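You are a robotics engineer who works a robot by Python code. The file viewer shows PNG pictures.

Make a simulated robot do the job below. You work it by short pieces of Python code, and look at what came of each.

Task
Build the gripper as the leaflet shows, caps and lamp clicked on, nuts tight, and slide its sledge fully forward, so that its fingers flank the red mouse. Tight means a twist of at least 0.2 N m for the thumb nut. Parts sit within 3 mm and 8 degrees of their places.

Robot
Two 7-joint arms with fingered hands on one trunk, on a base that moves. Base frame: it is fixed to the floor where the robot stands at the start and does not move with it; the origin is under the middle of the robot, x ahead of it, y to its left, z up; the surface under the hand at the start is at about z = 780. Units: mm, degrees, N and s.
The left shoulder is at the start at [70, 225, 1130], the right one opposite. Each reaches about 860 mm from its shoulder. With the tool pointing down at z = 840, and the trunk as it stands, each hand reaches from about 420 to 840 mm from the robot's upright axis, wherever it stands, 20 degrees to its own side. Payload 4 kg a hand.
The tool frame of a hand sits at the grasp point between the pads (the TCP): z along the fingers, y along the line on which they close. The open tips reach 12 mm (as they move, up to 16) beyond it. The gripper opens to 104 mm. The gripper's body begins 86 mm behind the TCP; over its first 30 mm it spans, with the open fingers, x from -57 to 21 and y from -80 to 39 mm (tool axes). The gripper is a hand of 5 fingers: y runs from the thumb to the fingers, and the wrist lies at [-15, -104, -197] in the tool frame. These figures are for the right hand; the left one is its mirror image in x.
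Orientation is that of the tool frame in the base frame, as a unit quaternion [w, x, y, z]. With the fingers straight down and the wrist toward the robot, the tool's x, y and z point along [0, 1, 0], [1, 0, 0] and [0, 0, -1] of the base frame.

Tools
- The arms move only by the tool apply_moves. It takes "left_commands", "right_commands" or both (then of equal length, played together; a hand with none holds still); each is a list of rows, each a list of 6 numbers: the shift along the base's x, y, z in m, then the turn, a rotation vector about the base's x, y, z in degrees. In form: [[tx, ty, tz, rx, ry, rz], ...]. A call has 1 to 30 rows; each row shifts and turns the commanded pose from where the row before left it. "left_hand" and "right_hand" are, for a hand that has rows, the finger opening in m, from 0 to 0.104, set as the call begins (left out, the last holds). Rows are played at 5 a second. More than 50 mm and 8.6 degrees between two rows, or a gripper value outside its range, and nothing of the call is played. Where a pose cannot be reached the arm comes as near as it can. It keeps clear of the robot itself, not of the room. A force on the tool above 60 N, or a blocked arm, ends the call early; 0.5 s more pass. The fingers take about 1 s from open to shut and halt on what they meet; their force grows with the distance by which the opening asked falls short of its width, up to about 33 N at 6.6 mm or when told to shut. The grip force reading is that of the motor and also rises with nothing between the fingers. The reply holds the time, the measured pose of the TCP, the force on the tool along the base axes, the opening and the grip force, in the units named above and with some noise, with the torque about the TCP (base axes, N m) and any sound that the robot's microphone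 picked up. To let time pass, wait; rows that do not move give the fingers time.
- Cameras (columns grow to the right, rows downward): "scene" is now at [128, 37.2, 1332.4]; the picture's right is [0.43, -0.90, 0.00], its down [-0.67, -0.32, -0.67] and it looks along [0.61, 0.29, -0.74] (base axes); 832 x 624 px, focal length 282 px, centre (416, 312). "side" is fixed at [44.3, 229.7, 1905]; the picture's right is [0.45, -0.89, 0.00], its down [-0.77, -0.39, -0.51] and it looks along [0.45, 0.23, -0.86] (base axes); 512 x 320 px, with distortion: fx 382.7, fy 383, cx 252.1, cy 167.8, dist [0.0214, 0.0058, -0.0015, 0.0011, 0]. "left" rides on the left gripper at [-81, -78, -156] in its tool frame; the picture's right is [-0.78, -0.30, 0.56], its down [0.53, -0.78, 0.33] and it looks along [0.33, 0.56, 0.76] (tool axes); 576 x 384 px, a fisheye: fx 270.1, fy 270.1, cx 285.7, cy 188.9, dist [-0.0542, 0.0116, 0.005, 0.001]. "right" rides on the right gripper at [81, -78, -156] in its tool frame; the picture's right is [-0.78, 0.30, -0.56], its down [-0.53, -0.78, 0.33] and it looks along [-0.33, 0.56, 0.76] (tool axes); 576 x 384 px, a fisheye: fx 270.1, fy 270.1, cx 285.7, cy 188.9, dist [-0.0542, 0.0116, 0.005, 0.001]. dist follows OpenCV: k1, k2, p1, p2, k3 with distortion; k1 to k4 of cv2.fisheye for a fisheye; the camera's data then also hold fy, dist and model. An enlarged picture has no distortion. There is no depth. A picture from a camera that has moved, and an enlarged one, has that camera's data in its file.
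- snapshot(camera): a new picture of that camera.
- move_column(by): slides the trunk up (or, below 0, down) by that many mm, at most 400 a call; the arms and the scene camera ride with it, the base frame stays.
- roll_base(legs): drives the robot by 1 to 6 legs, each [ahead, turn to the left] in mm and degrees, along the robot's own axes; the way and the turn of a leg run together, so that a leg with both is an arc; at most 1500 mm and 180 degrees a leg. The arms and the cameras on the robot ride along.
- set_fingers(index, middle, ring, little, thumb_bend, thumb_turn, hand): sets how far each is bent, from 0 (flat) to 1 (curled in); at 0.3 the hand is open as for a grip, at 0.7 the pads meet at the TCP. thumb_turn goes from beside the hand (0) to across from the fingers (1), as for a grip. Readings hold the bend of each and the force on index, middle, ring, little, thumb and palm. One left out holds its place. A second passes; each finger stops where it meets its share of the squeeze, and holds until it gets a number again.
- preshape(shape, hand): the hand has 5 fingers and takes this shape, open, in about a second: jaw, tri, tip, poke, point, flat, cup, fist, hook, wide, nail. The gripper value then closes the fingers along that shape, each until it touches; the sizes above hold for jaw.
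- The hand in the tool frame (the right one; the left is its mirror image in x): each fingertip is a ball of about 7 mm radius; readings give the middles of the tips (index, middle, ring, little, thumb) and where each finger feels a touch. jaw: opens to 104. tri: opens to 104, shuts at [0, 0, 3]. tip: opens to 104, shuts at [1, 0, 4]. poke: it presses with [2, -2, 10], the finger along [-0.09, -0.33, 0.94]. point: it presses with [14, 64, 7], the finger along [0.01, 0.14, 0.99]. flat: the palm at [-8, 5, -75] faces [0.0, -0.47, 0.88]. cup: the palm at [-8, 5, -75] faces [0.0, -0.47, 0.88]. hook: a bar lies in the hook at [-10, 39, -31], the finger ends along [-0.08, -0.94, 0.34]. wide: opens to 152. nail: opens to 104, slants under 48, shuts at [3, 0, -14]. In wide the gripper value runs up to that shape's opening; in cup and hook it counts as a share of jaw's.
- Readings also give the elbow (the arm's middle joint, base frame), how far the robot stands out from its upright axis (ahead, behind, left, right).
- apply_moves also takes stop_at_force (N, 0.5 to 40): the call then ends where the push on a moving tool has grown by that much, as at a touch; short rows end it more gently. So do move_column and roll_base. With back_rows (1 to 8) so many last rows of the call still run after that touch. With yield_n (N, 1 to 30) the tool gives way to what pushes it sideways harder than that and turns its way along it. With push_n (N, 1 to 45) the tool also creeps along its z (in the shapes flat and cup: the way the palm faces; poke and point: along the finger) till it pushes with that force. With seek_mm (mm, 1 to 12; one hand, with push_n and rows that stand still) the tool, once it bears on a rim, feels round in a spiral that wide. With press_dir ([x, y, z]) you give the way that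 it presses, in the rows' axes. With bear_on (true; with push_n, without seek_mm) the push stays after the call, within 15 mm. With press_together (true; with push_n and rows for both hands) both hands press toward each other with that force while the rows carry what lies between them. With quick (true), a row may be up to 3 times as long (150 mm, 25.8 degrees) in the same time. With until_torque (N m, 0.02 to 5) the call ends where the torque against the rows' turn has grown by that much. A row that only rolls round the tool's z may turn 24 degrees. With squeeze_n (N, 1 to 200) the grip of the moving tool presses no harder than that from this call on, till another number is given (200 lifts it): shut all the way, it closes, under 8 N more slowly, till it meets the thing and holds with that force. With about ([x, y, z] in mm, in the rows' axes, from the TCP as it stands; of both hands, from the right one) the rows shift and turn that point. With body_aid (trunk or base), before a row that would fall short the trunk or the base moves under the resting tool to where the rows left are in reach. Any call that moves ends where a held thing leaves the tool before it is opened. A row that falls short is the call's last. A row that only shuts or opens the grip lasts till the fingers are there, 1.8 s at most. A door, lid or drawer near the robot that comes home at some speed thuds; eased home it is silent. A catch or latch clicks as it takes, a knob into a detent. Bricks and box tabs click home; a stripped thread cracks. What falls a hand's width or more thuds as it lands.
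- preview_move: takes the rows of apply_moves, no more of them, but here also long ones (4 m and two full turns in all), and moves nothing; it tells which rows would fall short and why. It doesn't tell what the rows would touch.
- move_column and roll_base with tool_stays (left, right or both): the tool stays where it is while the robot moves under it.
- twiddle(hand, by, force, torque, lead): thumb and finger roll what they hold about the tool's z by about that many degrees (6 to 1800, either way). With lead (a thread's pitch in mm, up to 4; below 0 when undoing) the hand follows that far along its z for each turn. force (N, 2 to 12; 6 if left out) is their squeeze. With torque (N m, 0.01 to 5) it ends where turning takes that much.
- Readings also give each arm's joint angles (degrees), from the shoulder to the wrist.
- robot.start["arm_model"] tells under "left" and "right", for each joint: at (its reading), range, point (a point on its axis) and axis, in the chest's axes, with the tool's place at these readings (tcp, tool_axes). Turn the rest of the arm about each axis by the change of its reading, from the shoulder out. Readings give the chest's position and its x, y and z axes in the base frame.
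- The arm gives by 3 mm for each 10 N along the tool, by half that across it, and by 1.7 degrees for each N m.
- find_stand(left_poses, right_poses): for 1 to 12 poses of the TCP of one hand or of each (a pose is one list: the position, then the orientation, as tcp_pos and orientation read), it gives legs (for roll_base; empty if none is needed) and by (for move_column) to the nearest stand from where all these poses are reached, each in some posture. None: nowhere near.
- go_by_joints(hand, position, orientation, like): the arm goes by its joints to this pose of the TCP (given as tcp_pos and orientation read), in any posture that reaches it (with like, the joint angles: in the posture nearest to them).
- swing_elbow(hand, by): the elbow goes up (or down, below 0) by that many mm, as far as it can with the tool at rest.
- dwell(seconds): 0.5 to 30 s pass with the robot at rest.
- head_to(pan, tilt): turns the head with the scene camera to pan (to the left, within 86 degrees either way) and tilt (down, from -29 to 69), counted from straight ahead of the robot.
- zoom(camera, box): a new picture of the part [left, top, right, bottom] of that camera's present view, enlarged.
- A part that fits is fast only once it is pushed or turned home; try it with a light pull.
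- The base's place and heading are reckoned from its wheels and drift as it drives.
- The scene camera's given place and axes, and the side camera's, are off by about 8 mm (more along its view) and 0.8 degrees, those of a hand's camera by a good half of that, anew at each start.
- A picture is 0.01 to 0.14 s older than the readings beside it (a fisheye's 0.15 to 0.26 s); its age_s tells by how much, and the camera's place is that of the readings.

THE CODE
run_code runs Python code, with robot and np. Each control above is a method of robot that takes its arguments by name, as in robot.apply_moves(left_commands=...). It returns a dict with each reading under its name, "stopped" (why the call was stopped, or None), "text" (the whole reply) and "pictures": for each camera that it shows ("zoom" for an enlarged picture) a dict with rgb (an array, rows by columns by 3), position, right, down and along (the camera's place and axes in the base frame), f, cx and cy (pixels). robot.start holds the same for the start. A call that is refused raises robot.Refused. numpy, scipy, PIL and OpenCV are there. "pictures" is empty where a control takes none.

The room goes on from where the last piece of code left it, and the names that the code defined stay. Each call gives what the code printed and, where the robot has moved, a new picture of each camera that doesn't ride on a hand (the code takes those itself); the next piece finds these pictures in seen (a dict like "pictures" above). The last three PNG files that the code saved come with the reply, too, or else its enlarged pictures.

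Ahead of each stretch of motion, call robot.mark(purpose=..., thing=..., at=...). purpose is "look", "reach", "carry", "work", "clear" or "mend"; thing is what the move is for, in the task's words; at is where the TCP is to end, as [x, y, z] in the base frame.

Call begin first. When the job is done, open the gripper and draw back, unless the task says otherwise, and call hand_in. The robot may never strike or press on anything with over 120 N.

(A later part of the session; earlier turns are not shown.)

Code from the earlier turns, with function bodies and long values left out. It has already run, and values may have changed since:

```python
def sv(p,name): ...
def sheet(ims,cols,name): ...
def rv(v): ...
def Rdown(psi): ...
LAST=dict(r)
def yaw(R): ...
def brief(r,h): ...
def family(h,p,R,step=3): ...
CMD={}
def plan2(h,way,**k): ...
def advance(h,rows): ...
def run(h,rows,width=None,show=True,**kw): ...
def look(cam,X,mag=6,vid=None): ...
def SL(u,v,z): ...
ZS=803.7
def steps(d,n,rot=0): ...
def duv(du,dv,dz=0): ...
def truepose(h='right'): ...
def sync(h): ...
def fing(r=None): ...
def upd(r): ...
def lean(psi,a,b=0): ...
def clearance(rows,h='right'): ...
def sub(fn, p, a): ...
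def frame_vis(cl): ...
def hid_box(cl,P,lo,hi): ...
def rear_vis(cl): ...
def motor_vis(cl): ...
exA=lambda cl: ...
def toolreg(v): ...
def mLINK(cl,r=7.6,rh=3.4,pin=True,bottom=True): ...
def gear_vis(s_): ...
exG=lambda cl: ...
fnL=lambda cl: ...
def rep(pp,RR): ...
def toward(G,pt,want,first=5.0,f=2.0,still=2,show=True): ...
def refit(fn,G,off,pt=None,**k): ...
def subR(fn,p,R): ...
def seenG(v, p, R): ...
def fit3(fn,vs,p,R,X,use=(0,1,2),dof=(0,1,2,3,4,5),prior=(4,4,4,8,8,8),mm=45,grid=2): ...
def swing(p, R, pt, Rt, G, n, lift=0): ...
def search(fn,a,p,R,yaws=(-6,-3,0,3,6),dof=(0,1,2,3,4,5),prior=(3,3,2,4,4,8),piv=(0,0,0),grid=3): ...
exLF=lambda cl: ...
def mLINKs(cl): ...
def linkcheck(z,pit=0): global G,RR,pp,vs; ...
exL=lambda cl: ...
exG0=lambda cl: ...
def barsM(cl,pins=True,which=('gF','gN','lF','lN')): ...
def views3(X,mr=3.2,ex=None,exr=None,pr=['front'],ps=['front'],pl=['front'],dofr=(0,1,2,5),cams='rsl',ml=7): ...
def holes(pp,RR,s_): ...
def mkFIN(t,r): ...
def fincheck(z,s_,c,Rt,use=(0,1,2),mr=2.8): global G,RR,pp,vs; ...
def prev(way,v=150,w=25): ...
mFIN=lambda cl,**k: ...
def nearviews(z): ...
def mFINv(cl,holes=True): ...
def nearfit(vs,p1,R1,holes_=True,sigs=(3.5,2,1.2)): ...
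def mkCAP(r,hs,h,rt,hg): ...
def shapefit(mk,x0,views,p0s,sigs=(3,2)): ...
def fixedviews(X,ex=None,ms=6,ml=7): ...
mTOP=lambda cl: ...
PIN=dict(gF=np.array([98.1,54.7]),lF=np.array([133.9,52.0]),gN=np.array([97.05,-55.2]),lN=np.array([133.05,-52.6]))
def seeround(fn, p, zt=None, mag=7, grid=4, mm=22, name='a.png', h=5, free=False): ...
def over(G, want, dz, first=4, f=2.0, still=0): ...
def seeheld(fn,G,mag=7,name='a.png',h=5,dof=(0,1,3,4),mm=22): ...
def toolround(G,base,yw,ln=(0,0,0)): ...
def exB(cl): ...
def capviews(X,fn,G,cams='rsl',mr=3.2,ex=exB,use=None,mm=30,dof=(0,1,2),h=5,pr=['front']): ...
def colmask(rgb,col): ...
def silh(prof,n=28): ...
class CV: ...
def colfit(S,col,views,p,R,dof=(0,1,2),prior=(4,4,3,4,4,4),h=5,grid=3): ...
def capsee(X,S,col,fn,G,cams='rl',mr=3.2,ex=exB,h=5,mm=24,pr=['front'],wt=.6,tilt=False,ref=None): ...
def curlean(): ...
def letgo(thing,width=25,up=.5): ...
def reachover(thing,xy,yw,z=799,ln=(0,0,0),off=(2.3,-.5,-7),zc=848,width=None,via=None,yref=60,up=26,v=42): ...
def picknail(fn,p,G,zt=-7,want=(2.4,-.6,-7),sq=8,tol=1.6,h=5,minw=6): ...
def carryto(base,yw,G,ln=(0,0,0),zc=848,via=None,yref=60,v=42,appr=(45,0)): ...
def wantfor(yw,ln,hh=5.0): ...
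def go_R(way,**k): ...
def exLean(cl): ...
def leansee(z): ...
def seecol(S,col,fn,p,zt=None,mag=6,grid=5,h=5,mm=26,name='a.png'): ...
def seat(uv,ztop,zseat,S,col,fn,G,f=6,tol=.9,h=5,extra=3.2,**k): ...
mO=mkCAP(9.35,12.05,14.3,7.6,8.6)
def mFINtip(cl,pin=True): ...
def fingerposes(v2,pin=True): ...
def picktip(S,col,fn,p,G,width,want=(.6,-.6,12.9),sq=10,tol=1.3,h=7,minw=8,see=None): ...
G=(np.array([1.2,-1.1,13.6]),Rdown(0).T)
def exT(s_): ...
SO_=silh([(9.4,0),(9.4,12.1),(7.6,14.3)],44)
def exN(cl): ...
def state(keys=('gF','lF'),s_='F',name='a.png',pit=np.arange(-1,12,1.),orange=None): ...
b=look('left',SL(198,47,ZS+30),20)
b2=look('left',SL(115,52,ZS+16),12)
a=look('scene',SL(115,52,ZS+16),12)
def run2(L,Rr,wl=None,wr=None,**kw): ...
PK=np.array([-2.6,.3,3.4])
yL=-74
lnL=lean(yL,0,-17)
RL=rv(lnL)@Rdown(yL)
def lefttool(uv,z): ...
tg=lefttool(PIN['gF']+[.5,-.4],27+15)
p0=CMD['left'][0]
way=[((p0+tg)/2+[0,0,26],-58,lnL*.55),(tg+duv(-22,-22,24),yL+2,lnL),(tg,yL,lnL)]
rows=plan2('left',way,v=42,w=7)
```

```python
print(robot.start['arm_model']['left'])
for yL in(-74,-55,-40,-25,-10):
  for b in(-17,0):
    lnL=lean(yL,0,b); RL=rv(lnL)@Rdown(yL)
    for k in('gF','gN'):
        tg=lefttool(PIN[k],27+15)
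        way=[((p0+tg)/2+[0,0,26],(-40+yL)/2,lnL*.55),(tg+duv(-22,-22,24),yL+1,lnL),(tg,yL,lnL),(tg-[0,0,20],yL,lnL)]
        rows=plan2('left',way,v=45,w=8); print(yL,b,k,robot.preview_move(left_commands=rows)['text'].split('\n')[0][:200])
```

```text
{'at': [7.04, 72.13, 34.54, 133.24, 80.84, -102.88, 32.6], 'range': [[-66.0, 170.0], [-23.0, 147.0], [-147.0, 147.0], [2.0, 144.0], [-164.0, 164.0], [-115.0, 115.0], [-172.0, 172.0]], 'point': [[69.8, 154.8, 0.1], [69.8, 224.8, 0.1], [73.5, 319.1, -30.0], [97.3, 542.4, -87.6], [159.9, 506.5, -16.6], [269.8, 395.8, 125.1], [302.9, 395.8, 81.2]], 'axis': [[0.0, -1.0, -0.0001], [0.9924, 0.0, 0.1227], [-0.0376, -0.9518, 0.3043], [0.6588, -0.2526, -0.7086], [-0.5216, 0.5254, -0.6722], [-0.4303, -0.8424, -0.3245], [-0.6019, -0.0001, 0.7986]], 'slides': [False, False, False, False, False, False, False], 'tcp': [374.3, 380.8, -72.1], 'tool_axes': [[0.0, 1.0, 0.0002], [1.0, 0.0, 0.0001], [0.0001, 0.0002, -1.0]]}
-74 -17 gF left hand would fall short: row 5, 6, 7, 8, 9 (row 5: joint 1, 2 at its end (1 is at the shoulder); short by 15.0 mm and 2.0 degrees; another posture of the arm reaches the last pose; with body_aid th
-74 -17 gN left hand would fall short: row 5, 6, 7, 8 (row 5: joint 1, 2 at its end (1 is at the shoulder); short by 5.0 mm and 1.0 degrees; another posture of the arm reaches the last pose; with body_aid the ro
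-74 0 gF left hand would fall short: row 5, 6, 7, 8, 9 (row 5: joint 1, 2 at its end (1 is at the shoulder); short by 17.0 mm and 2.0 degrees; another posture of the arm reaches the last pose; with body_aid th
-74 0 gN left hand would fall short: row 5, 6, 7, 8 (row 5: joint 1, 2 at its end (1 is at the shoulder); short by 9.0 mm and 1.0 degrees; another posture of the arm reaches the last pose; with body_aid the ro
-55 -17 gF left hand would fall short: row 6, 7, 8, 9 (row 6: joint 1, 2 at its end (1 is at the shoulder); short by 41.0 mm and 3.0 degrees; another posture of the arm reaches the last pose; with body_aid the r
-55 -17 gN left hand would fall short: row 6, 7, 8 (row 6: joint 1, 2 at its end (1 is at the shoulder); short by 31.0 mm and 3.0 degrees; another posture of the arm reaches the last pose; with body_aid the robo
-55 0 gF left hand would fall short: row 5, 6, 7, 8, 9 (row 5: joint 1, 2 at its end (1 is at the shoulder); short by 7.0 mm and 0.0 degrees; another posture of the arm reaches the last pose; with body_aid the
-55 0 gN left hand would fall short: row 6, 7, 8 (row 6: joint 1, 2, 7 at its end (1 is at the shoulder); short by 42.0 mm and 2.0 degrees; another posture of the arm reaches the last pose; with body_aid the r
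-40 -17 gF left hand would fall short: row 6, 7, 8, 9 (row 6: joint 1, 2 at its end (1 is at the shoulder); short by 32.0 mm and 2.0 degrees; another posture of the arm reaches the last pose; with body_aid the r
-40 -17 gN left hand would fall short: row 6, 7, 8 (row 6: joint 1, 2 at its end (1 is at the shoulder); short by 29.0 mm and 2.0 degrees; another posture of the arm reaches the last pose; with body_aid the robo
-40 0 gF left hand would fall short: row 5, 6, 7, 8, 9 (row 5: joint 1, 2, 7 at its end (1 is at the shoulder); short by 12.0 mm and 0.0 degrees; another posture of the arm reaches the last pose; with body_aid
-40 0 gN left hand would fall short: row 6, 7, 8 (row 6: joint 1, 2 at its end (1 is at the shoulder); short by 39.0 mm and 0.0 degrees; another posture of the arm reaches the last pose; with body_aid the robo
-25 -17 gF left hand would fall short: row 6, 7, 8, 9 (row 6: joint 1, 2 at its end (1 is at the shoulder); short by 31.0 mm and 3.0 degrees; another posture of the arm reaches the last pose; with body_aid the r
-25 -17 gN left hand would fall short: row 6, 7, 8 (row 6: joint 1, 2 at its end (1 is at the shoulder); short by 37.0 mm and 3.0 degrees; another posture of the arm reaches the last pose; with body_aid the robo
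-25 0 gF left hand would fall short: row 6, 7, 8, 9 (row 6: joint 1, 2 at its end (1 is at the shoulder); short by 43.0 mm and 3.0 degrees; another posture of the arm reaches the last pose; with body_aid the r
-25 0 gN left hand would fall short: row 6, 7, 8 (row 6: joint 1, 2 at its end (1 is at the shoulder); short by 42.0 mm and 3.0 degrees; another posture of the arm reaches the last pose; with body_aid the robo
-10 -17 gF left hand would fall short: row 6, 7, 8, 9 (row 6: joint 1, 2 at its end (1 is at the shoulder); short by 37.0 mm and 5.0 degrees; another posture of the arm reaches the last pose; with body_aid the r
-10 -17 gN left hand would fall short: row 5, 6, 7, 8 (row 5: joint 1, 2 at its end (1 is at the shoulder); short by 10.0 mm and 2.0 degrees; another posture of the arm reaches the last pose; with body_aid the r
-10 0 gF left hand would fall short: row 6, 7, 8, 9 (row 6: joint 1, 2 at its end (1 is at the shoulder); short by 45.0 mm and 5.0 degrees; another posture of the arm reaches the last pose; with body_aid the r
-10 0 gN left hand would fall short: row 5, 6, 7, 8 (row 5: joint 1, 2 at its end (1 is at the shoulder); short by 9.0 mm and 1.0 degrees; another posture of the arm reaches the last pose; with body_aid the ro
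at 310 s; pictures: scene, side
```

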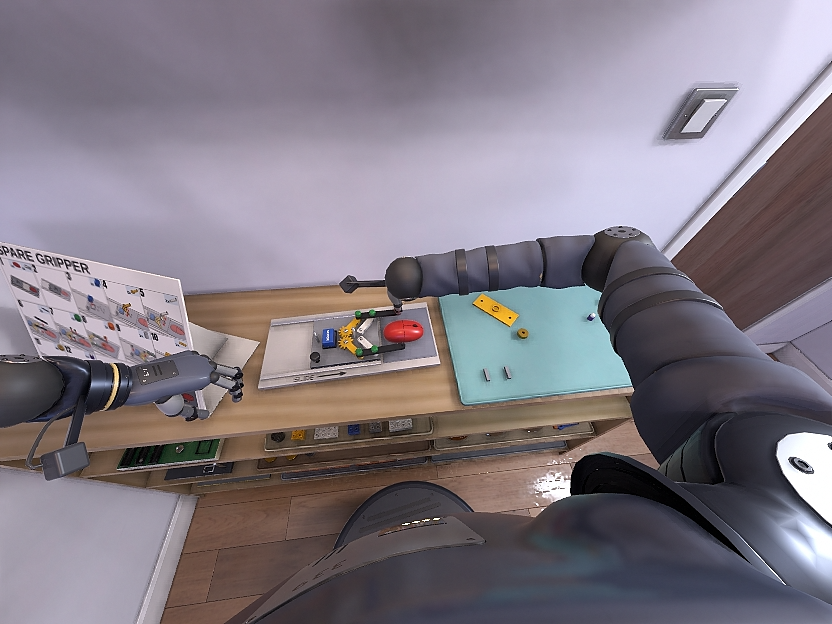

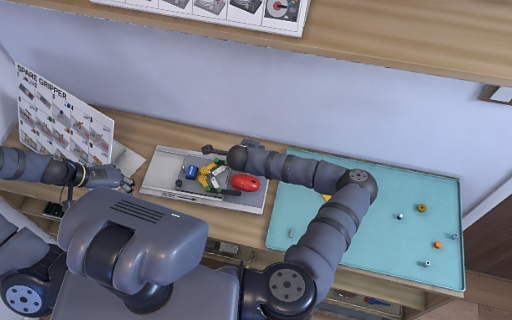

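```python
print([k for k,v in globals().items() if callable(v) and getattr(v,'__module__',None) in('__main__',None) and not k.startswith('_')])
AM=robot.start['arm_model']
def fkL(q,h='left',chest=None):
    m=AM[h]; R=np.eye(3); t=np.zeros(3); P=[]
    for i in range(7):
        pt=np.array(m['point'][i]); ax=np.array(m['axis'][i]); P.append(R@pt+t)
        Ri=rv(ax*(q[i]-m['at'][i])); t=R@(pt-Ri@pt)+t; R=R@Ri
    C=np.array(LAST['chest axes']).T; c=np.array(LAST['chest position']) if chest is None else chest
    return c+C@(R@np.array(m['tcp'])+t),C@R@np.array(m['tool_axes']).T,[c+C@x for x in P]
q0=np.array(LAST['left_joint angles']); p,R,P=fkL(q0); print(p,R,np.array(P))
sc=seen['scene']
def ray(c,x,y): return np.array(c['along'])+np.array(c['right'])*(x-c['cx'])/c['f']+np.array(c['down'])*(y-c['cy'])/c['f']
def hit(c,x,y,z): d=ray(c,x,y); return np.array(c['position'])+d*(z-c['position'][2])/d[2]
print('wall foot',hit(sc,197,497,0),hit(sc,150,622,0)); print('leaflet foot',hit(sc,207,417,779),hit(sc,258,343,779), 'top corner ray',sc['position'],ray(sc,184,281))
print('table edge',hit(sc,20,452,779),hit(sc,400,415,779))
```

```text
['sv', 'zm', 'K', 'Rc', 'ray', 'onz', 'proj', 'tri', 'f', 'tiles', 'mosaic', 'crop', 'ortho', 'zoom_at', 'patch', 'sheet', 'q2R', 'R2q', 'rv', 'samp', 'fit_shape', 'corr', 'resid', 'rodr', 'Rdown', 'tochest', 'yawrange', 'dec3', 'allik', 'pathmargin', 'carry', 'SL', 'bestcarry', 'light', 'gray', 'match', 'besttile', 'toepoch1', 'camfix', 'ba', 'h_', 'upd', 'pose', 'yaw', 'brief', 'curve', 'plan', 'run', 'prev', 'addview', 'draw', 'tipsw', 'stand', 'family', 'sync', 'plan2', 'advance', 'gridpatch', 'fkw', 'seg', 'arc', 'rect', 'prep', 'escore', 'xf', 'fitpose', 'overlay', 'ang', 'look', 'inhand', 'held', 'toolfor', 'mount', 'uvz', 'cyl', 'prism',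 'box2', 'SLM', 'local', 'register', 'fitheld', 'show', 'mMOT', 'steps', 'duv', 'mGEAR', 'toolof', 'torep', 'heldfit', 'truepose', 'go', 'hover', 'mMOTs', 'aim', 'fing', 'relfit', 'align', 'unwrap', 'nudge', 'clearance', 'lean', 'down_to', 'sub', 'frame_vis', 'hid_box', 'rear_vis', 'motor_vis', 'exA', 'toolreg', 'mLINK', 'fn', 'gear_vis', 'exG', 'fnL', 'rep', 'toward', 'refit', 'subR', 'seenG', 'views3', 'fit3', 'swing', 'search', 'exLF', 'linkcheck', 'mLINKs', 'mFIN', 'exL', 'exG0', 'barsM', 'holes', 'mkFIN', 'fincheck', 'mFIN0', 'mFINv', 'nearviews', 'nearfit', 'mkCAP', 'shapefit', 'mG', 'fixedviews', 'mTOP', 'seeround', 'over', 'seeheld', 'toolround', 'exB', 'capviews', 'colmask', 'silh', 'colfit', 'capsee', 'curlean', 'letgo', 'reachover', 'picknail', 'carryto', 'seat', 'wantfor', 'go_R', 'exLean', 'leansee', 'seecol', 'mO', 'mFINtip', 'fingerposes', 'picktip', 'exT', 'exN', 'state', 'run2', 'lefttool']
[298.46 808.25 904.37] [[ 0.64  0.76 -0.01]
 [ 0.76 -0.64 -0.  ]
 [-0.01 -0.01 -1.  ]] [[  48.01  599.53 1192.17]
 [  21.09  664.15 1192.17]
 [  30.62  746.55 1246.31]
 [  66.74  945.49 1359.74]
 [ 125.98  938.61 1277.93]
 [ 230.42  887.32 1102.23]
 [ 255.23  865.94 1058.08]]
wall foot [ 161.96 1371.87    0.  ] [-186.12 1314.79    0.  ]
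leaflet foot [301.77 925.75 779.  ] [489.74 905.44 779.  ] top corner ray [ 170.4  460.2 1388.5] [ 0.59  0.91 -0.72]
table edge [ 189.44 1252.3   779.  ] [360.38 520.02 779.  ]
at 310 s; pictures: none, as the robot has not moved
```

```python
def ray(c,x,y):
    d=np.array(c['along'])+np.array(c['right'])*(x-c['cx'])/c['f']+np.array(c['down'])*(y-c['cy'])/c['f']; return d/np.linalg.norm(d)
for yL,b in((-74,-17),(-55,-10),(-40,0)):
    lnL=lean(yL,0,b); RL=rv(lnL)@Rdown(yL)
    for k in('gF',):
        tg=lefttool(PIN[k],27+15); print(yL,b,k,tg); family('left',tg,RL,step=2)
print('now'); family('left',*CMD['left'],step=2)
```

```text
2.  -19.   60. -113.   90.  105.] elbow [245. 761. 969.] 24
   [  46.    6.  -27.   60. -104.   85.  106.] elbow [242. 784. 977.] 29
   [ 49.  10. -37.  60. -96.  80. 107.] elbow [240. 806. 989.] 33
   [ 52.  14. -46.  60. -87.  75. 107.] elbow [ 240.  825. 1004.] 36
   [ 56.  17. -56.  60. -78.  70. 107.] elbow [ 241.  842. 1022.] 39
   [ 60.  19. -66.  60. -69.  65. 105.] elbow [ 245.  856. 1042.] 42
   [ 65.  21. -76.  60. -59.  60. 103.] elbow [ 249.  866. 1064.] 43
   [ 70.  21. -87.  60. -49.  56.  99.] elbow [ 256.  872. 1087.] 44
   [ 75.  21. -98.  60. -38.  53.  94.] elbow [ 263.  874. 1111.] 44
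   [  80.   20. -108.   60.  -26.   50.   89.] elbow [ 271.  872. 1134.] 38
   [  85.   18. -118.   60.  -13.   48.   82.] elbow [ 280.  866. 1156.] 28
   [  89.   16. -128.   60.    0.   48.   76.] elbow [ 290.  856. 1176.] 18
   [  93.   12. -138.   60.   14.   48.   69.] elbow [ 300.  842. 1194.] 8
   [  43.  -13.    8.   60. -140.  102.   96.] elbow [264. 690. 970.] 10
   [ 43.  -8.  -1.  60.  50. -99. -81.] elbow [257. 713. 966.] 15
   [ 43.  -3. -10.  60.  59. -95. -78.] elbow [250. 737. 965.] 19
   [ 44.   2. -19.  60.  67. -90. -75.] elbow [245. 761. 969.] 24
   [ 46.   6. -27.  60.  76. -85. -74.] elbow [242. 784. 977.] 29
   [ 49.  10. -37.  60.  84. -80. -73.] elbow [240. 806. 989.] 33
   [ 52.  14. -46.  60.  93. -75. -73.] elbow [ 240.  825. 1004.] 36
   [ 56.  17. -56.  60. 102. -70. -73.] elbow [ 241.  842. 1022.] 39
   [ 60.  19. -66.  60. 111. -65. -75.] elbow [ 245.  856. 1042.] 42
   [ 65.  21. -76.  60. 121. -60. -77.] elbow [ 249.  866. 1064.] 43
   [ 70.  21. -87.  60. 131. -56. -81.] elbow [ 256.  872. 1087.] 32
   [ 75.  21. -98.  60. 142. -53. -86.] elbow [ 263.  874. 1111.] 21
   [  80.   20. -108.   60.  154.  -50.  -91.] elbow [ 271.  872. 1134.] 9
   [  43.  -13.    8.   60.   40. -102.  -84.] elbow [264. 690. 970.] 10
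-55 -10 gF [578.17 648.99 856.  ]
   [  34.  -10.   -4.   77. -143.   92.  118.] elbow [228. 688. 936.] 13
   [  35.   -4.  -11.   77. -135.   88.  123.] elbow [221. 719. 935.] 19
   [  37.    2.  -19.   77. -127.   83.  127.] elbow [216. 750. 939.] 24
   [  39.    7.  -28.   77. -120.   78.  131.] elbow [213. 780. 949.] 30
   [  42.   13.  -36.   77. -113.   72.  134.] elbow [211. 809. 964.] 35
   [  47.   17.  -45.   77. -107.   66.  136.] elbow [212. 834. 983.] 35
   [  51.   21.  -55.   77. -100.   60.  138.] elbow [ 215.  856. 1005.] 34
   [ 57.  24. -65.  77. -92.  54. 139.] elbow [ 219.  874. 1031.] 33
   [ 63.  26. -76.  77. -84.  47. 138.] elbow [ 226.  887. 1059.] 33
   [ 70.  27. -87.  77. -76.  41. 137.] elbow [ 234.  896. 1089.] 35
   [ 77.  27. -98.  77. -65.  35. 133.] elbow [ 243.  898. 1120.] 38
   [  83.   25. -108.   77.  -52.   29.  127.] elbow [ 253.  896. 1149.] 38
   [  89.   23. -119.   77.  -36.   25.  117.] elbow [ 264.  888. 1178.] 28
   [  95.   20. -129.   77.  -15.   22.  102.] elbow [ 276.  875. 1205.] 18
   [  99.   15. -138.   77.    9.   22.   86.] elbow [ 287.  857. 1229.] 8
   [ 34. -10.  -4.  77.  37. -92. -62.] elbow [228. 688. 936.] 13
   [ 35.  -4. -11.  77.  45. -88. -57.] elbow [221. 719. 935.] 19
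   [ 37.   2. -19.  77.  53. -83. -53.] elbow [216. 750. 939.] 24
   [ 39.   7. -28.  77.  60. -78. -49.] elbow [213. 780. 949.] 30
   [ 42.  13. -36.  77.  67. -72. -46.] elbow [211. 809. 964.] 35
   [ 47.  17. -45.  77.  73. -66. -44.] elbow [212. 834. 983.] 40
   [ 51.  21. -55.  77.  80. -60. -42.] elbow [ 215.  856. 1005.] 43
   [ 57.  24. -65.  77.  88. -54. -41.] elbow [ 219.  874. 1031.] 47
   [ 63.  26. -76.  77.  96. -47. -42.] elbow [ 226.  887. 1059.] 49
   [ 70.  27. -87.  77. 104. -41. -43.] elbow [ 234.  896. 1089.] 49
   [ 77.  27. -98.  77. 115. -35. -47.] elbow [ 243.  898. 1120.] 49
   [  83.   25. -108.   77.  128.  -29.  -53.] elbow [ 253.  896. 1149.] 36
   [  89.   23. -119.   77.  144.  -25.  -63.] elbow [ 264.  888. 1178.] 19
-40 0 gF [577.99 648.96 856.1 ]
   [  34.   -8.  -14.   82. -153.   89.  140.] elbow [223. 695. 932.] 11
   [  36.   -2.  -21.   82. -146.   86.  145.] elbow [220. 728. 936.] 18
   [  39.    4.  -29.   82. -139.   82.  151.] elbow [218. 761. 945.] 21
   [  42.    9.  -37.   82. -132.   77.  156.] elbow [218. 792. 960.] 16
   [  46.   14.  -46.   82. -126.   72.  160.] elbow [220. 819. 979.] 11
   [  51.   18.  -55.   82. -120.   66.  164.] elbow [ 224.  843. 1002.] 8
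   [  57.   21.  -64.   82. -114.   60.  167.] elbow [ 229.  863. 1029.] 4
   [  64.   24.  -75.   82. -109.   54.  170.] elbow [ 236.  878. 1059.] 1
   [  96.   18. -126.   82.  -70.   21.  170.] elbow [ 282.  866. 1216.] 2
   [ 101.   14. -135.   82.  -52.   15.  159.] elbow [ 292.  847. 1243.] 11
   [ 106.    9. -144.   82.  -21.   11.  134.] elbow [ 302.  823. 1265.] 3
   [ 34.  -8. -14.  82.  27. -89. -40.] elbow [223. 695. 932.] 15
   [ 36.  -2. -21.  82.  34. -86. -35.] elbow [220. 728. 936.] 21
   [ 39.   4. -29.  82.  41. -82. -29.] elbow [218. 761. 945.] 27
   [ 42.   9. -37.  82.  48. -77. -24.] elbow [218. 792. 960.] 32
   [ 46.  14. -46.  82.  54. -72. -20.] elbow [220. 819. 979.] 37
   [ 51.  18. -55.  82.  60. -66. -16.] elbow [ 224.  843. 1002.] 41
   [ 57.  21. -64.  82.  66. -60. -13.] elbow [ 229.  863. 1029.] 44
   [ 64.  24. -75.  82.  71. -54. -10.] elbow [ 236.  878. 1059.] 46
   [ 71.  25. -85.  82.  77. -47.  -7.] elbow [ 244.  887. 1091.] 47
   [ 77.  25. -96.  82.  84. -41.  -6.] elbow [ 252.  890. 1123.] 47
   [  84.   23. -106.   82.   91.  -34.   -5.] elbow [ 262.  888. 1156.] 40
   [  91.   21. -117.   82.   99.  -27.   -6.] elbow [ 272.  879. 1187.] 30
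   [  96.   18. -126.   82.  110.  -21.  -10.] elbow [ 282.  866. 1216.] 20
   [ 101.   14. -135.   82.  128.  -15.  -21.] elbow [ 292.  847. 1243.] 11
   [ 106.    9. -144.   82.  159.  -11.  -46.] elbow [ 302.  823. 1265.] 3
now
   [-50. 103.  27. 127. -80.  32. 152.] elbow [ -33.  988. 1231.] 15
   [-40. 111.  12. 127. -71.  23. 147.] elbow [ -10.  983. 1273.] 16
   [-37. 120.   5. 127. -55.  15. 134.] elbow [  18.  973. 1311.] 16
   [-37. 128.  -1. 127. -15.   9.  97.] elbow [  49.  956. 1345.] 16
   [-37. 137.  -5. 127.  41.  11.  45.] elbow [  83.  935. 1371.] 9
   [-39. 146.  -9. 127.  65.  19.  23.] elbow [ 119.  909. 1391.] 1
   [-50. 103.  27. 127. 100. -32. -28.] elbow [ -33.  988. 1231.] 15
   [-40. 111.  12. 127. 109. -23. -33.] elbow [ -10.  983. 1273.] 16
   [-37. 120.   5. 127. 125. -15. -46.] elbow [  18.  973. 1311.] 16
   [ -37.  137.   -5.  127. -139.  -11. -135.] elbow [  83.  935. 1371.] 9
   [ -39.  146.   -9.  127. -115.  -19. -157.] elbow [ 119.  909. 1391.] 1
   [   6.   21.   15.  127. -118.  112.  140.] elbow [ 22. 800. 891.] 2
   [   4.   30.   11.  127. -112.  104.  144.] elbow [ -7. 835. 910.] 10
   [   2.   39.    7.  127. -108.   95.  147.] elbow [-30. 868. 937.] 16
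   [   1.   47.    3.  127. -104.   87.  150.] elbow [-49. 898. 969.] 16
   [   1.   56.   -2.  127. -100.   78.  152.] elbow [ -62.  925. 1007.] 16
   [  3.  65.  -8. 127. -97.  68. 153.] elbow [ -69.  948. 1049.] 16
   [  8.  73. -18. 127. -93.  59. 154.] elbow [ -69.  967. 1094.] 16
   [ 27.  81. -42. 127. -90.  50. 154.] elbow [ -63.  980. 1140.] 16
   [  91.   83. -109.  127.  -85.   41.  154.] elbow [ -51.  987. 1186.] 16
   [121. -14. 143. 127.  99.  73.  13.] elbow [ 309.  713. 1347.] 3
   [   6.   21.   15.  127.   62. -112.  -40.] elbow [ 22. 800. 891.] 2
   [   4.   30.   11.  127.   68. -104.  -36.] elbow [ -7. 835. 910.] 10
   [  2.  39.   7. 127.  72. -95. -33.] elbow [-30. 868. 937.] 16
   [  1.  47.   3. 127.  76. -87. -30.] elbow [-49. 898. 969.] 16
   [  1.  56.  -2. 127.  80. -78. -28.] elbow [ -62.  925. 1007.] 16
   [  3.  65.  -8. 127.  83. -68. -27.] elbow [ -69.  948. 1049.] 16
   [  8.  73. -18. 127.  87. -59. -26.] elbow [ -69.  967. 1094.] 16
   [ 27.  81. -42. 127.  90. -50. -26.] elbow [ -63.  980. 1140.] 16
   [  91.   83. -109.  127.   95.  -41.  -26.] elbow [ -51.  987. 1186.] 16
   [ 121.  -14.  143.  127.  -81.  -73. -167.] elbow [ 309.  713. 1347.] 3
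at 310 s; pictures: none, as the robot has not moved
```

```python
sync('right')
robot.mark(purpose='mend',thing='orange cap on the far finger tip',at=[float(x) for x in CMD['right'][0]+duv(1.2,.3,-9)])
r=run('right',steps(duv(1.0,.25,-8),3)+[[0]*6]*2,stop_at_force=3); fing()
c,Q,vs=capsee(SL(198,46,ZS+27),SO_,'orange',mO,G,cams='rl',ex=exB,mr=2.6,wt=.62,h=7)
p,R,v2=state(('gF','lF'),'F',name='c.png',pit=np.arange(-8,6,1.))
```

```text
t=311.4 stop=None p=[598.7 545.7 843.4] yaw=12.09 tilt=[0.31 0.2 ] F=[0.0, -0.5, 0.0] T=[0.02, 0.0, -0.01] w=11.7 g=9.9 ff=[9.5, 0.0, 0.0, 0.0, 9.5, 0.1]
   q=[74.2, 32.6, -97.9, 102.9, 35.1, -75.9, 92.8] chest z=1194.8
   >> right joints allow a turn about the tool's z of: [110.0, -60.0]
   cmd-meas [-0.93  1.32 -1.4 ]
   tips [[0.5, 11.6, 4.3], [-7.2, -2.3, -59.6], [-25.0, -3.7, -65.8], [-36.8, -5.0, -70.9], [-0.3, -16.2, 2.7]] 
   touch [[1.1, 8.2, 4.3], None, None, None, [0.7, -10.6, 4.1]] [9.5, 0.0, 0.0, 0.0, 9.5, 0.1] [0.65, 1.0, 1.0, 1.0, 0.64, 1.0]
reg [(array([-0.53,  1.6 ,  0.24]), 0.05), (array([-0.56,  1.07,  3.75]), 0.0)]
pred [199.79  47.25  24.39] hand view [198.49  47.46  24.39] [0.83]
all [199.16  47.91  23.17] [1.21, 1.51]
free [199.12  48.42  23.37] axis(uv) [-0.02 -0.08  1.  ] [1.29, 1.05]
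[array([ 1.23, -0.2 ,  1.55]), array([-0.11,  0.86,  3.75])]
gF [99.68 53.53 17.59] axis [-0.08 -0.04  1.  ] [1.4, 0.27]
lF [135.37  50.71  16.3 ] axis [-0.06 -0.03  1.  ] [2.74, 0.44]
uvz [101.11  53.66  15.87] ang -3.52 tilt [-1.63  0.32]
   tip pin base [200.92  47.52  15.31]
at 311 s; pictures: scene, side, a.png, c.png
```

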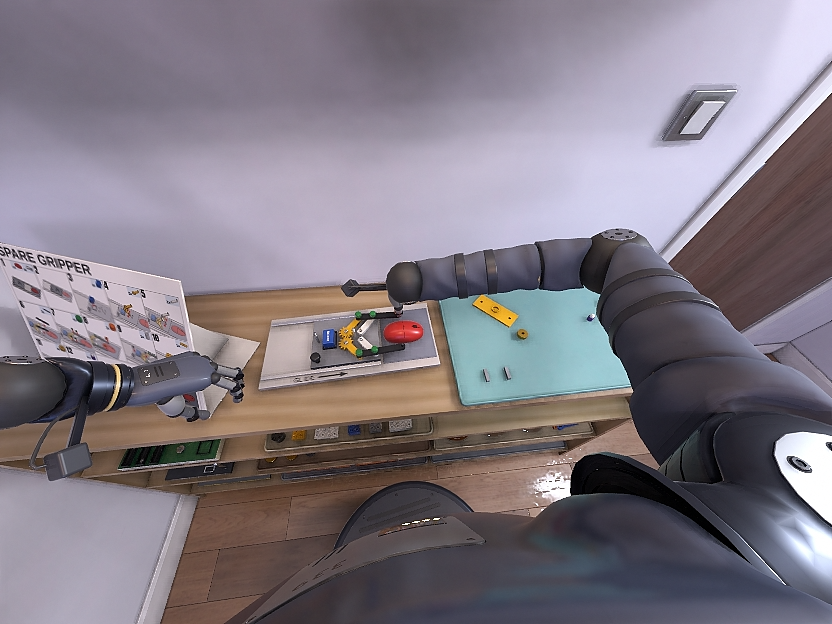

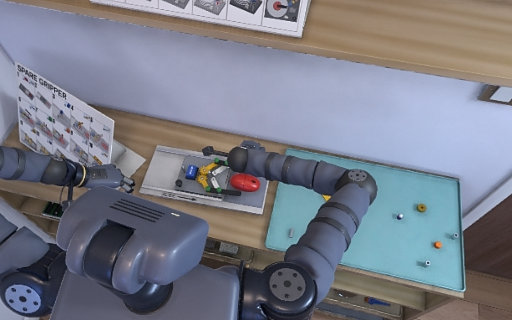

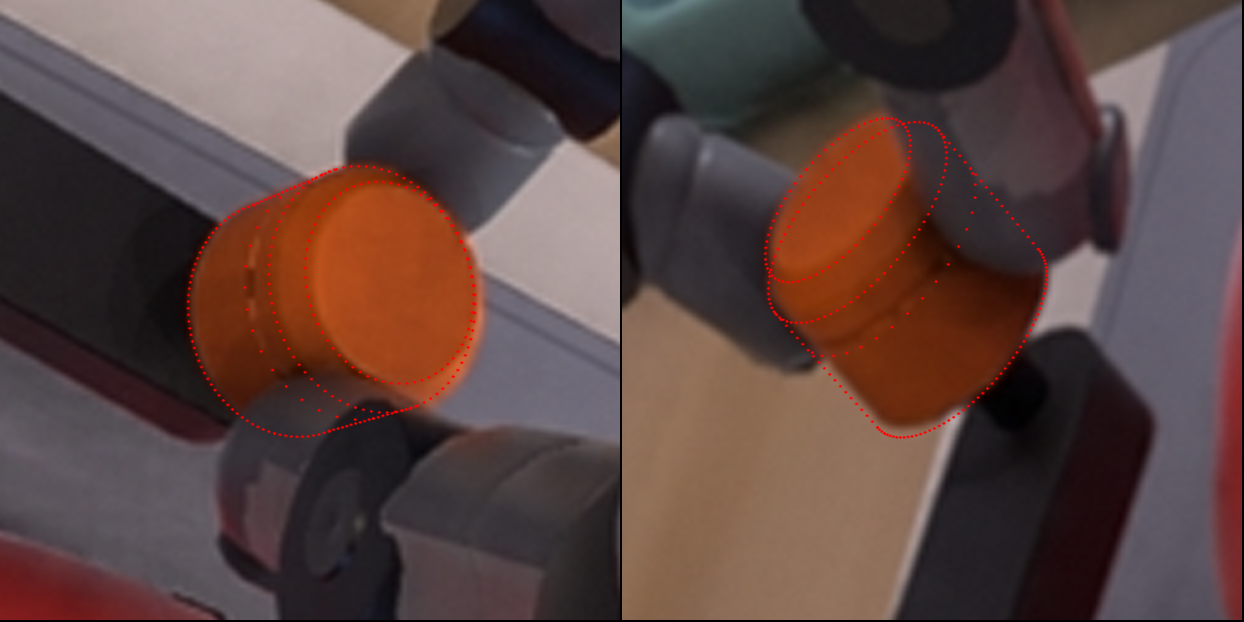

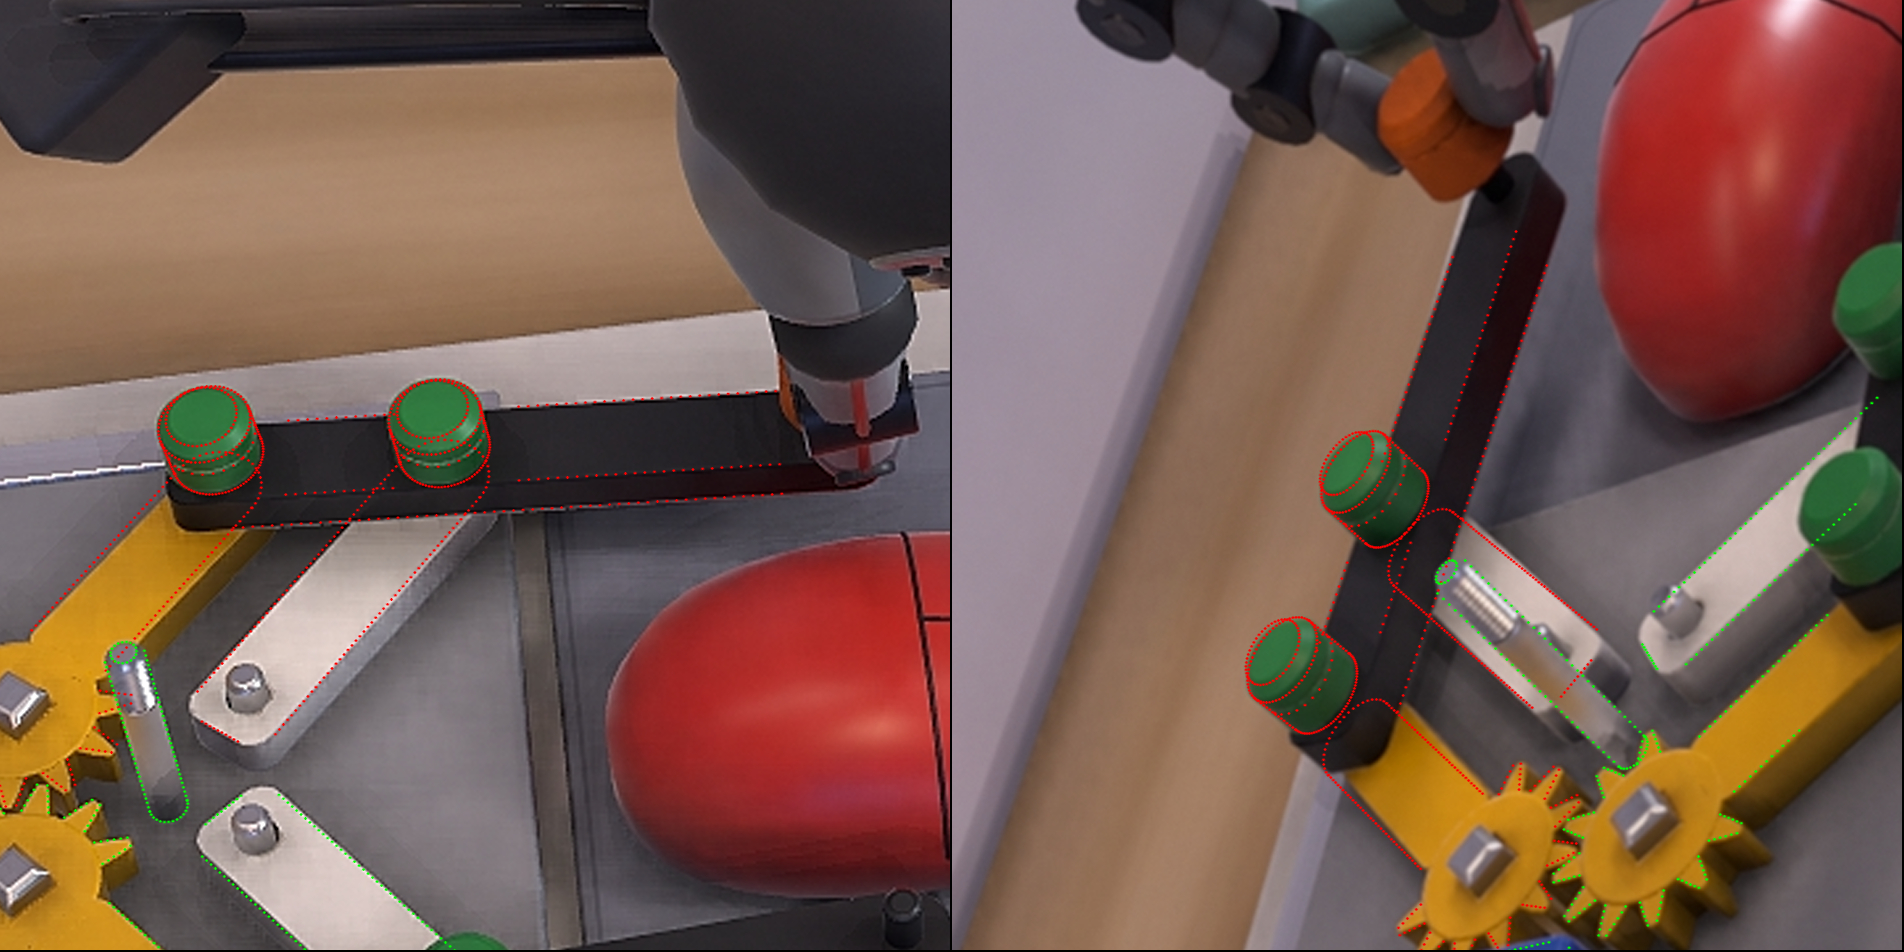

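```python
before=look('left',SL(198,47,ZS+20),22)
r=run('right',steps(duv(0,-.3,-3.5),2)+[[0]*6]*2,stop_at_force=2); fing()
after=look('left',SL(198,47,ZS+20),22)
c,Q,vs=capsee(SL(198,46,ZS+24),SO_,'orange',mO,G,cams='rl',ex=exB,mr=2.6,wt=.62,h=7)
p,R,v2=state(('gF','lF'),'F',name='c.png',pit=np.arange(-3,8,1.))
sheet([before[1]['rgb'],after[1]['rgb']],2,'b.png')
```

```text
t=312.4 stop=None p=[598.8 546.6 838.7] yaw=12.09 tilt=[0.31 0.2 ] F=[0.5, -0.4, -0.5] T=[-0.02, 0.02, 0.04] w=11.7 g=10.0 ff=[9.5, 0.0, 0.0, 0.0, 9.7, 0.1]
   q=[73.7, 32.4, -98.1, 102.6, 34.7, -75.6, 93.0] chest z=1194.8
   >> right joints allow a turn about the tool's z of: [110.0, -60.0]
   cmd-meas [-1.32  0.34 -0.2 ]
   tips [[0.5, 11.6, 4.3], [-7.2, -2.3, -59.6], [-25.0, -3.7, -65.8], [-36.8, -5.0, -70.9], [-0.3, -16.2, 2.7]] 
   touch [[1.4, 7.7, 3.8], None, None, None, [0.7, -10.5, 3.7]] [9.5, 0.0, 0.0, 0.0, 9.7, 0.1] [0.65, 1.0, 1.0, 1.0, 0.64, 1.0]
reg [(array([0.15, 0.32, 0.59]), 0.13), (array([-0.12,  0.89,  3.75]), 0.0)]
pred [199.54  45.87  20.24] hand view [198.51  46.18  20.24] [0.62]
all [198.94  46.58  19.36] [0.79, 1.49]
free [199.1   47.    19.43] axis(uv) [-0.04 -0.06  1.  ] [0.96, 0.86]
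[array([ 1.25, -0.28,  1.55]), array([0.12, 0.85, 3.75])]
gF [98.92 53.44 18.92] axis [ 0.01 -0.03  1.  ] [1.76, 0.32]
lF [135.27  50.3   16.68] axis [ 0.01 -0.03  1.  ] [2.78, 0.51]
uvz [104.58  53.43  18.26] ang -3.76 tilt [-0.22  4.31]
   tip pin base [204.08  46.89  10.75]
at 312 s; pictures: scene, side, a.png, c.png, b.png
```

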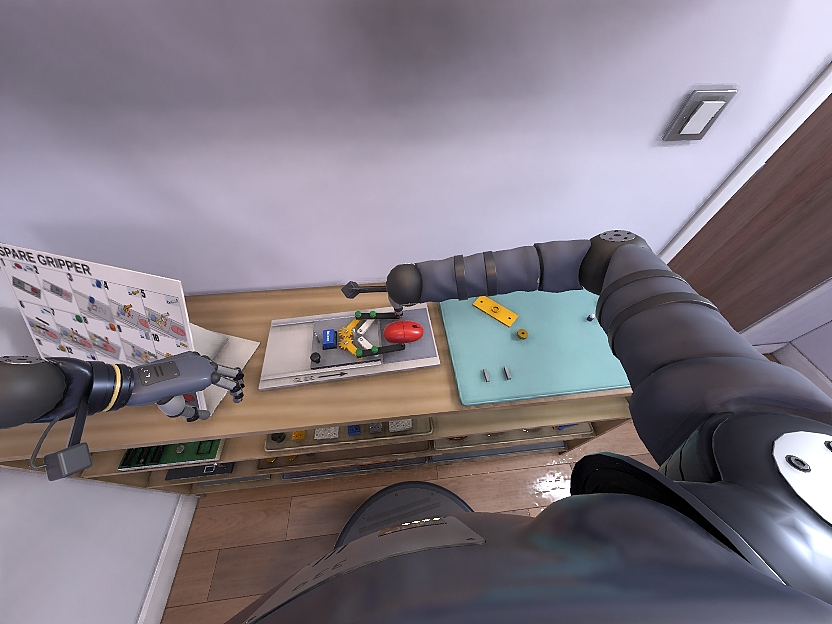

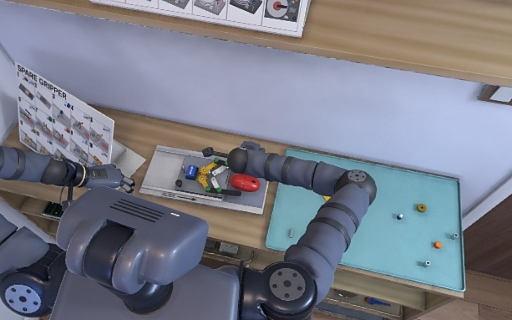

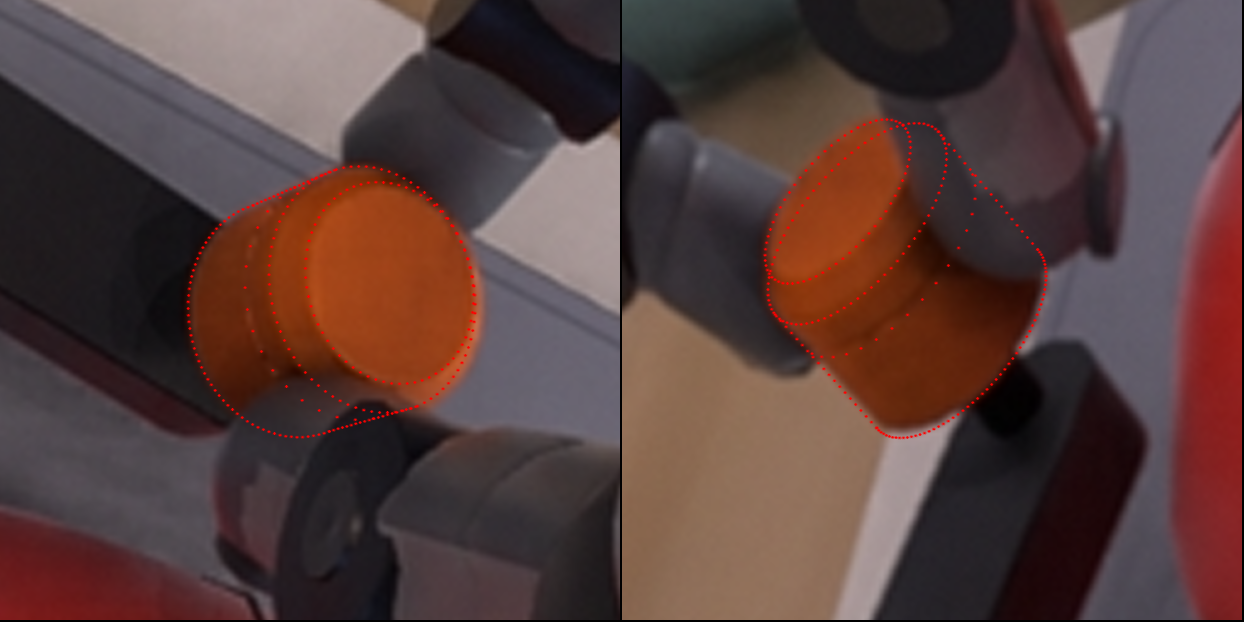

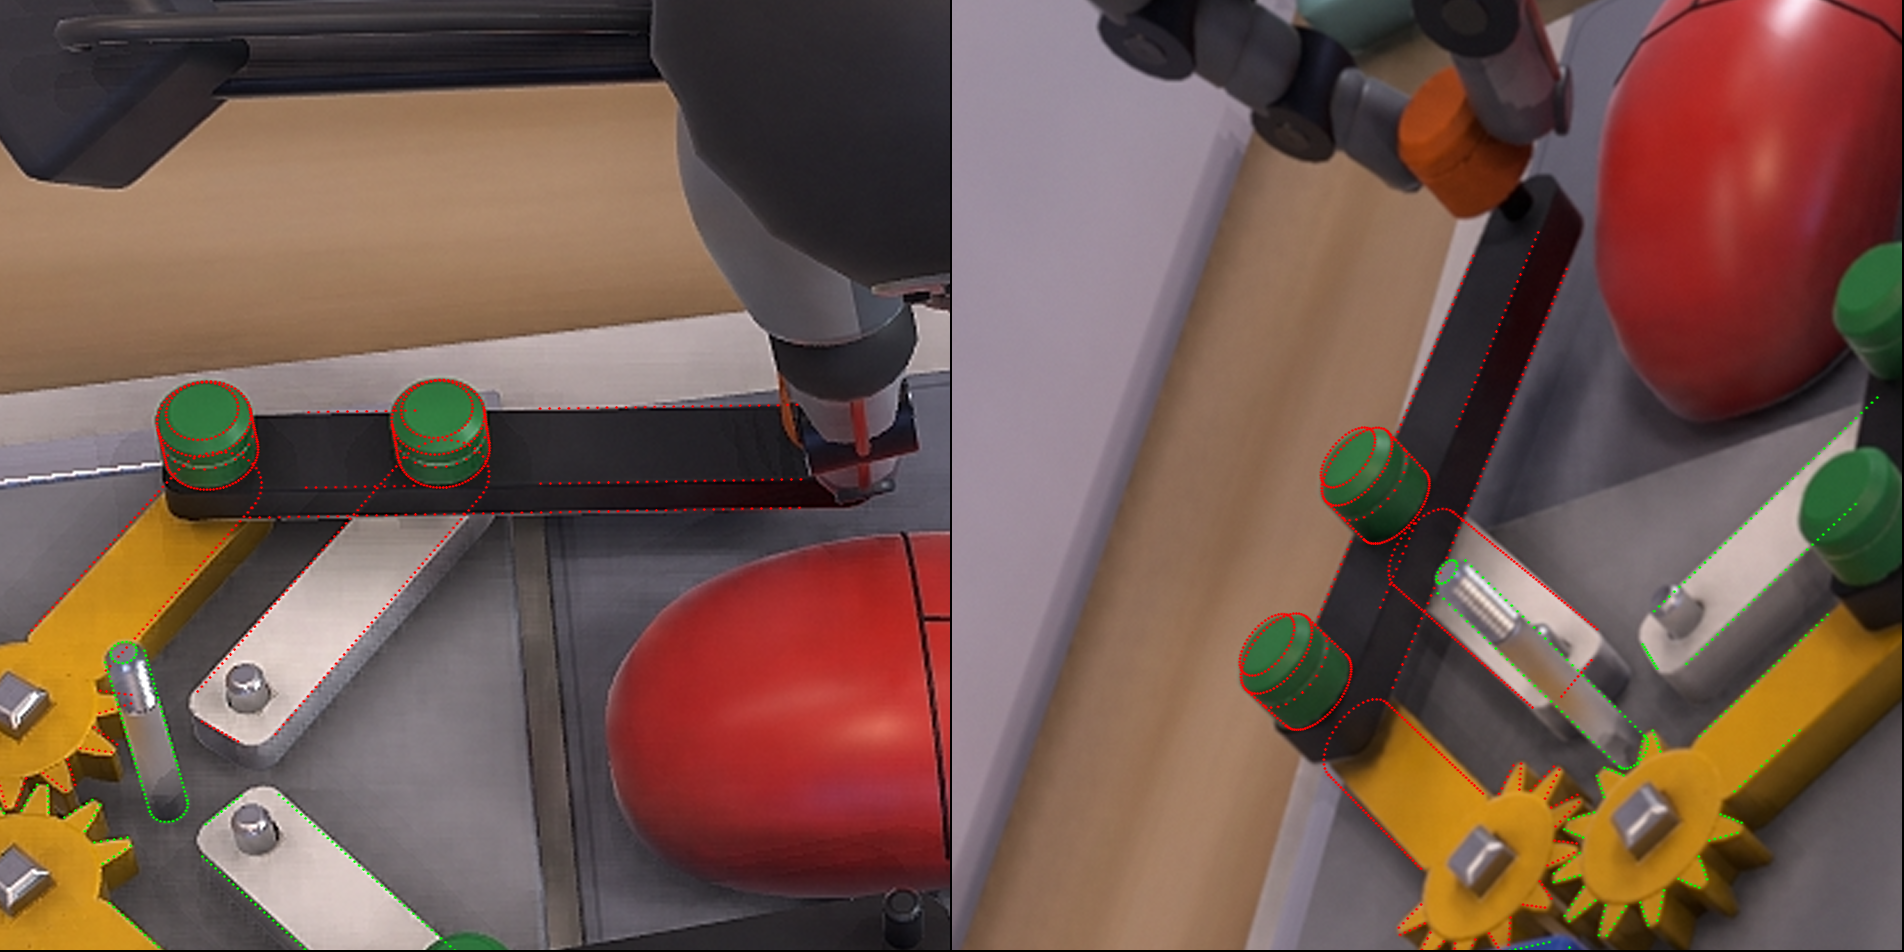

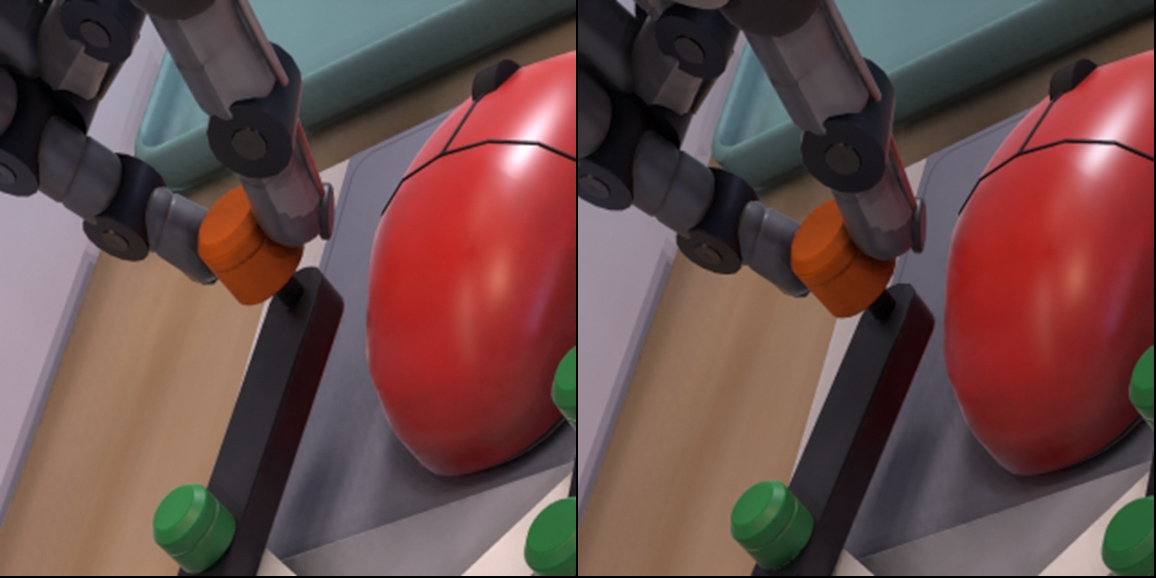

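```python
r=run('right',steps(duv(-.5,0,3.6),2)+[[0]*6]*2,show=True)
b1=look('left',SL(198,47,ZS+20),22)
p,R,v2=state(('gF','lF'),'F',name='c.png',pit=np.arange(-3,8,1.))
c,Q,vs=capsee(SL(198,46,ZS+26),SO_,'orange',mO,G,cams='rl',ex=exB,mr=2.6,wt=.62,h=7)
b2=look('left',SL(197,-48,ZS+20),22)
sheet([b1[1]['rgb'],b2[1]['rgb']],2,'b.png')
```

```text
t=313.5 stop=None p=[598.8 546.5 843.1] yaw=12.09 tilt=[0.31 0.2 ] F=[-0.7, 0.3, -1.0] T=[-0.02, -0.01, 0.01] w=11.7 g=9.7 ff=[9.7, 0.1, 0.0, 0.1, 9.7, 0.1]
   q=[74.1, 32.5, -97.7, 103.0, 35.1, -76.0, 92.8] chest z=1194.8
   >> right joints allow a turn about the tool's z of: [110.0, -60.0]
   cmd-meas [-1.45  0.92 -1.  ]
[array([ 1.23, -0.19,  1.55]), array([-0.07,  0.83,  3.75])]
gF [98.54 53.71 17.66] axis [-0.05 -0.01  1.  ] [1.54, 0.3]
lF [134.86  50.9   16.38] axis [-0.07 -0.02  1.  ] [2.92, 0.46]
uvz [100.78  54.1   15.87] ang -3.86 tilt [-1.51  0.26]
   tip pin base [200.55  47.37  15.41]
reg [(array([0.62, 1.81, 0.98]), 0.25), (array([-0.13,  0.9 ,  3.75]), 0.0)]
pred [199.25  46.22  24.7 ] hand view [197.95  46.41  24.7 ] [0.94]
all [198.06  46.54  24.41] [1.02, 1.2]
free [198.13  46.89  24.52] axis(uv) [-0.02 -0.05  1.  ] [1.1, 0.87]
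at 314 s; pictures: scene, side, c.png, a.png, b.png
```

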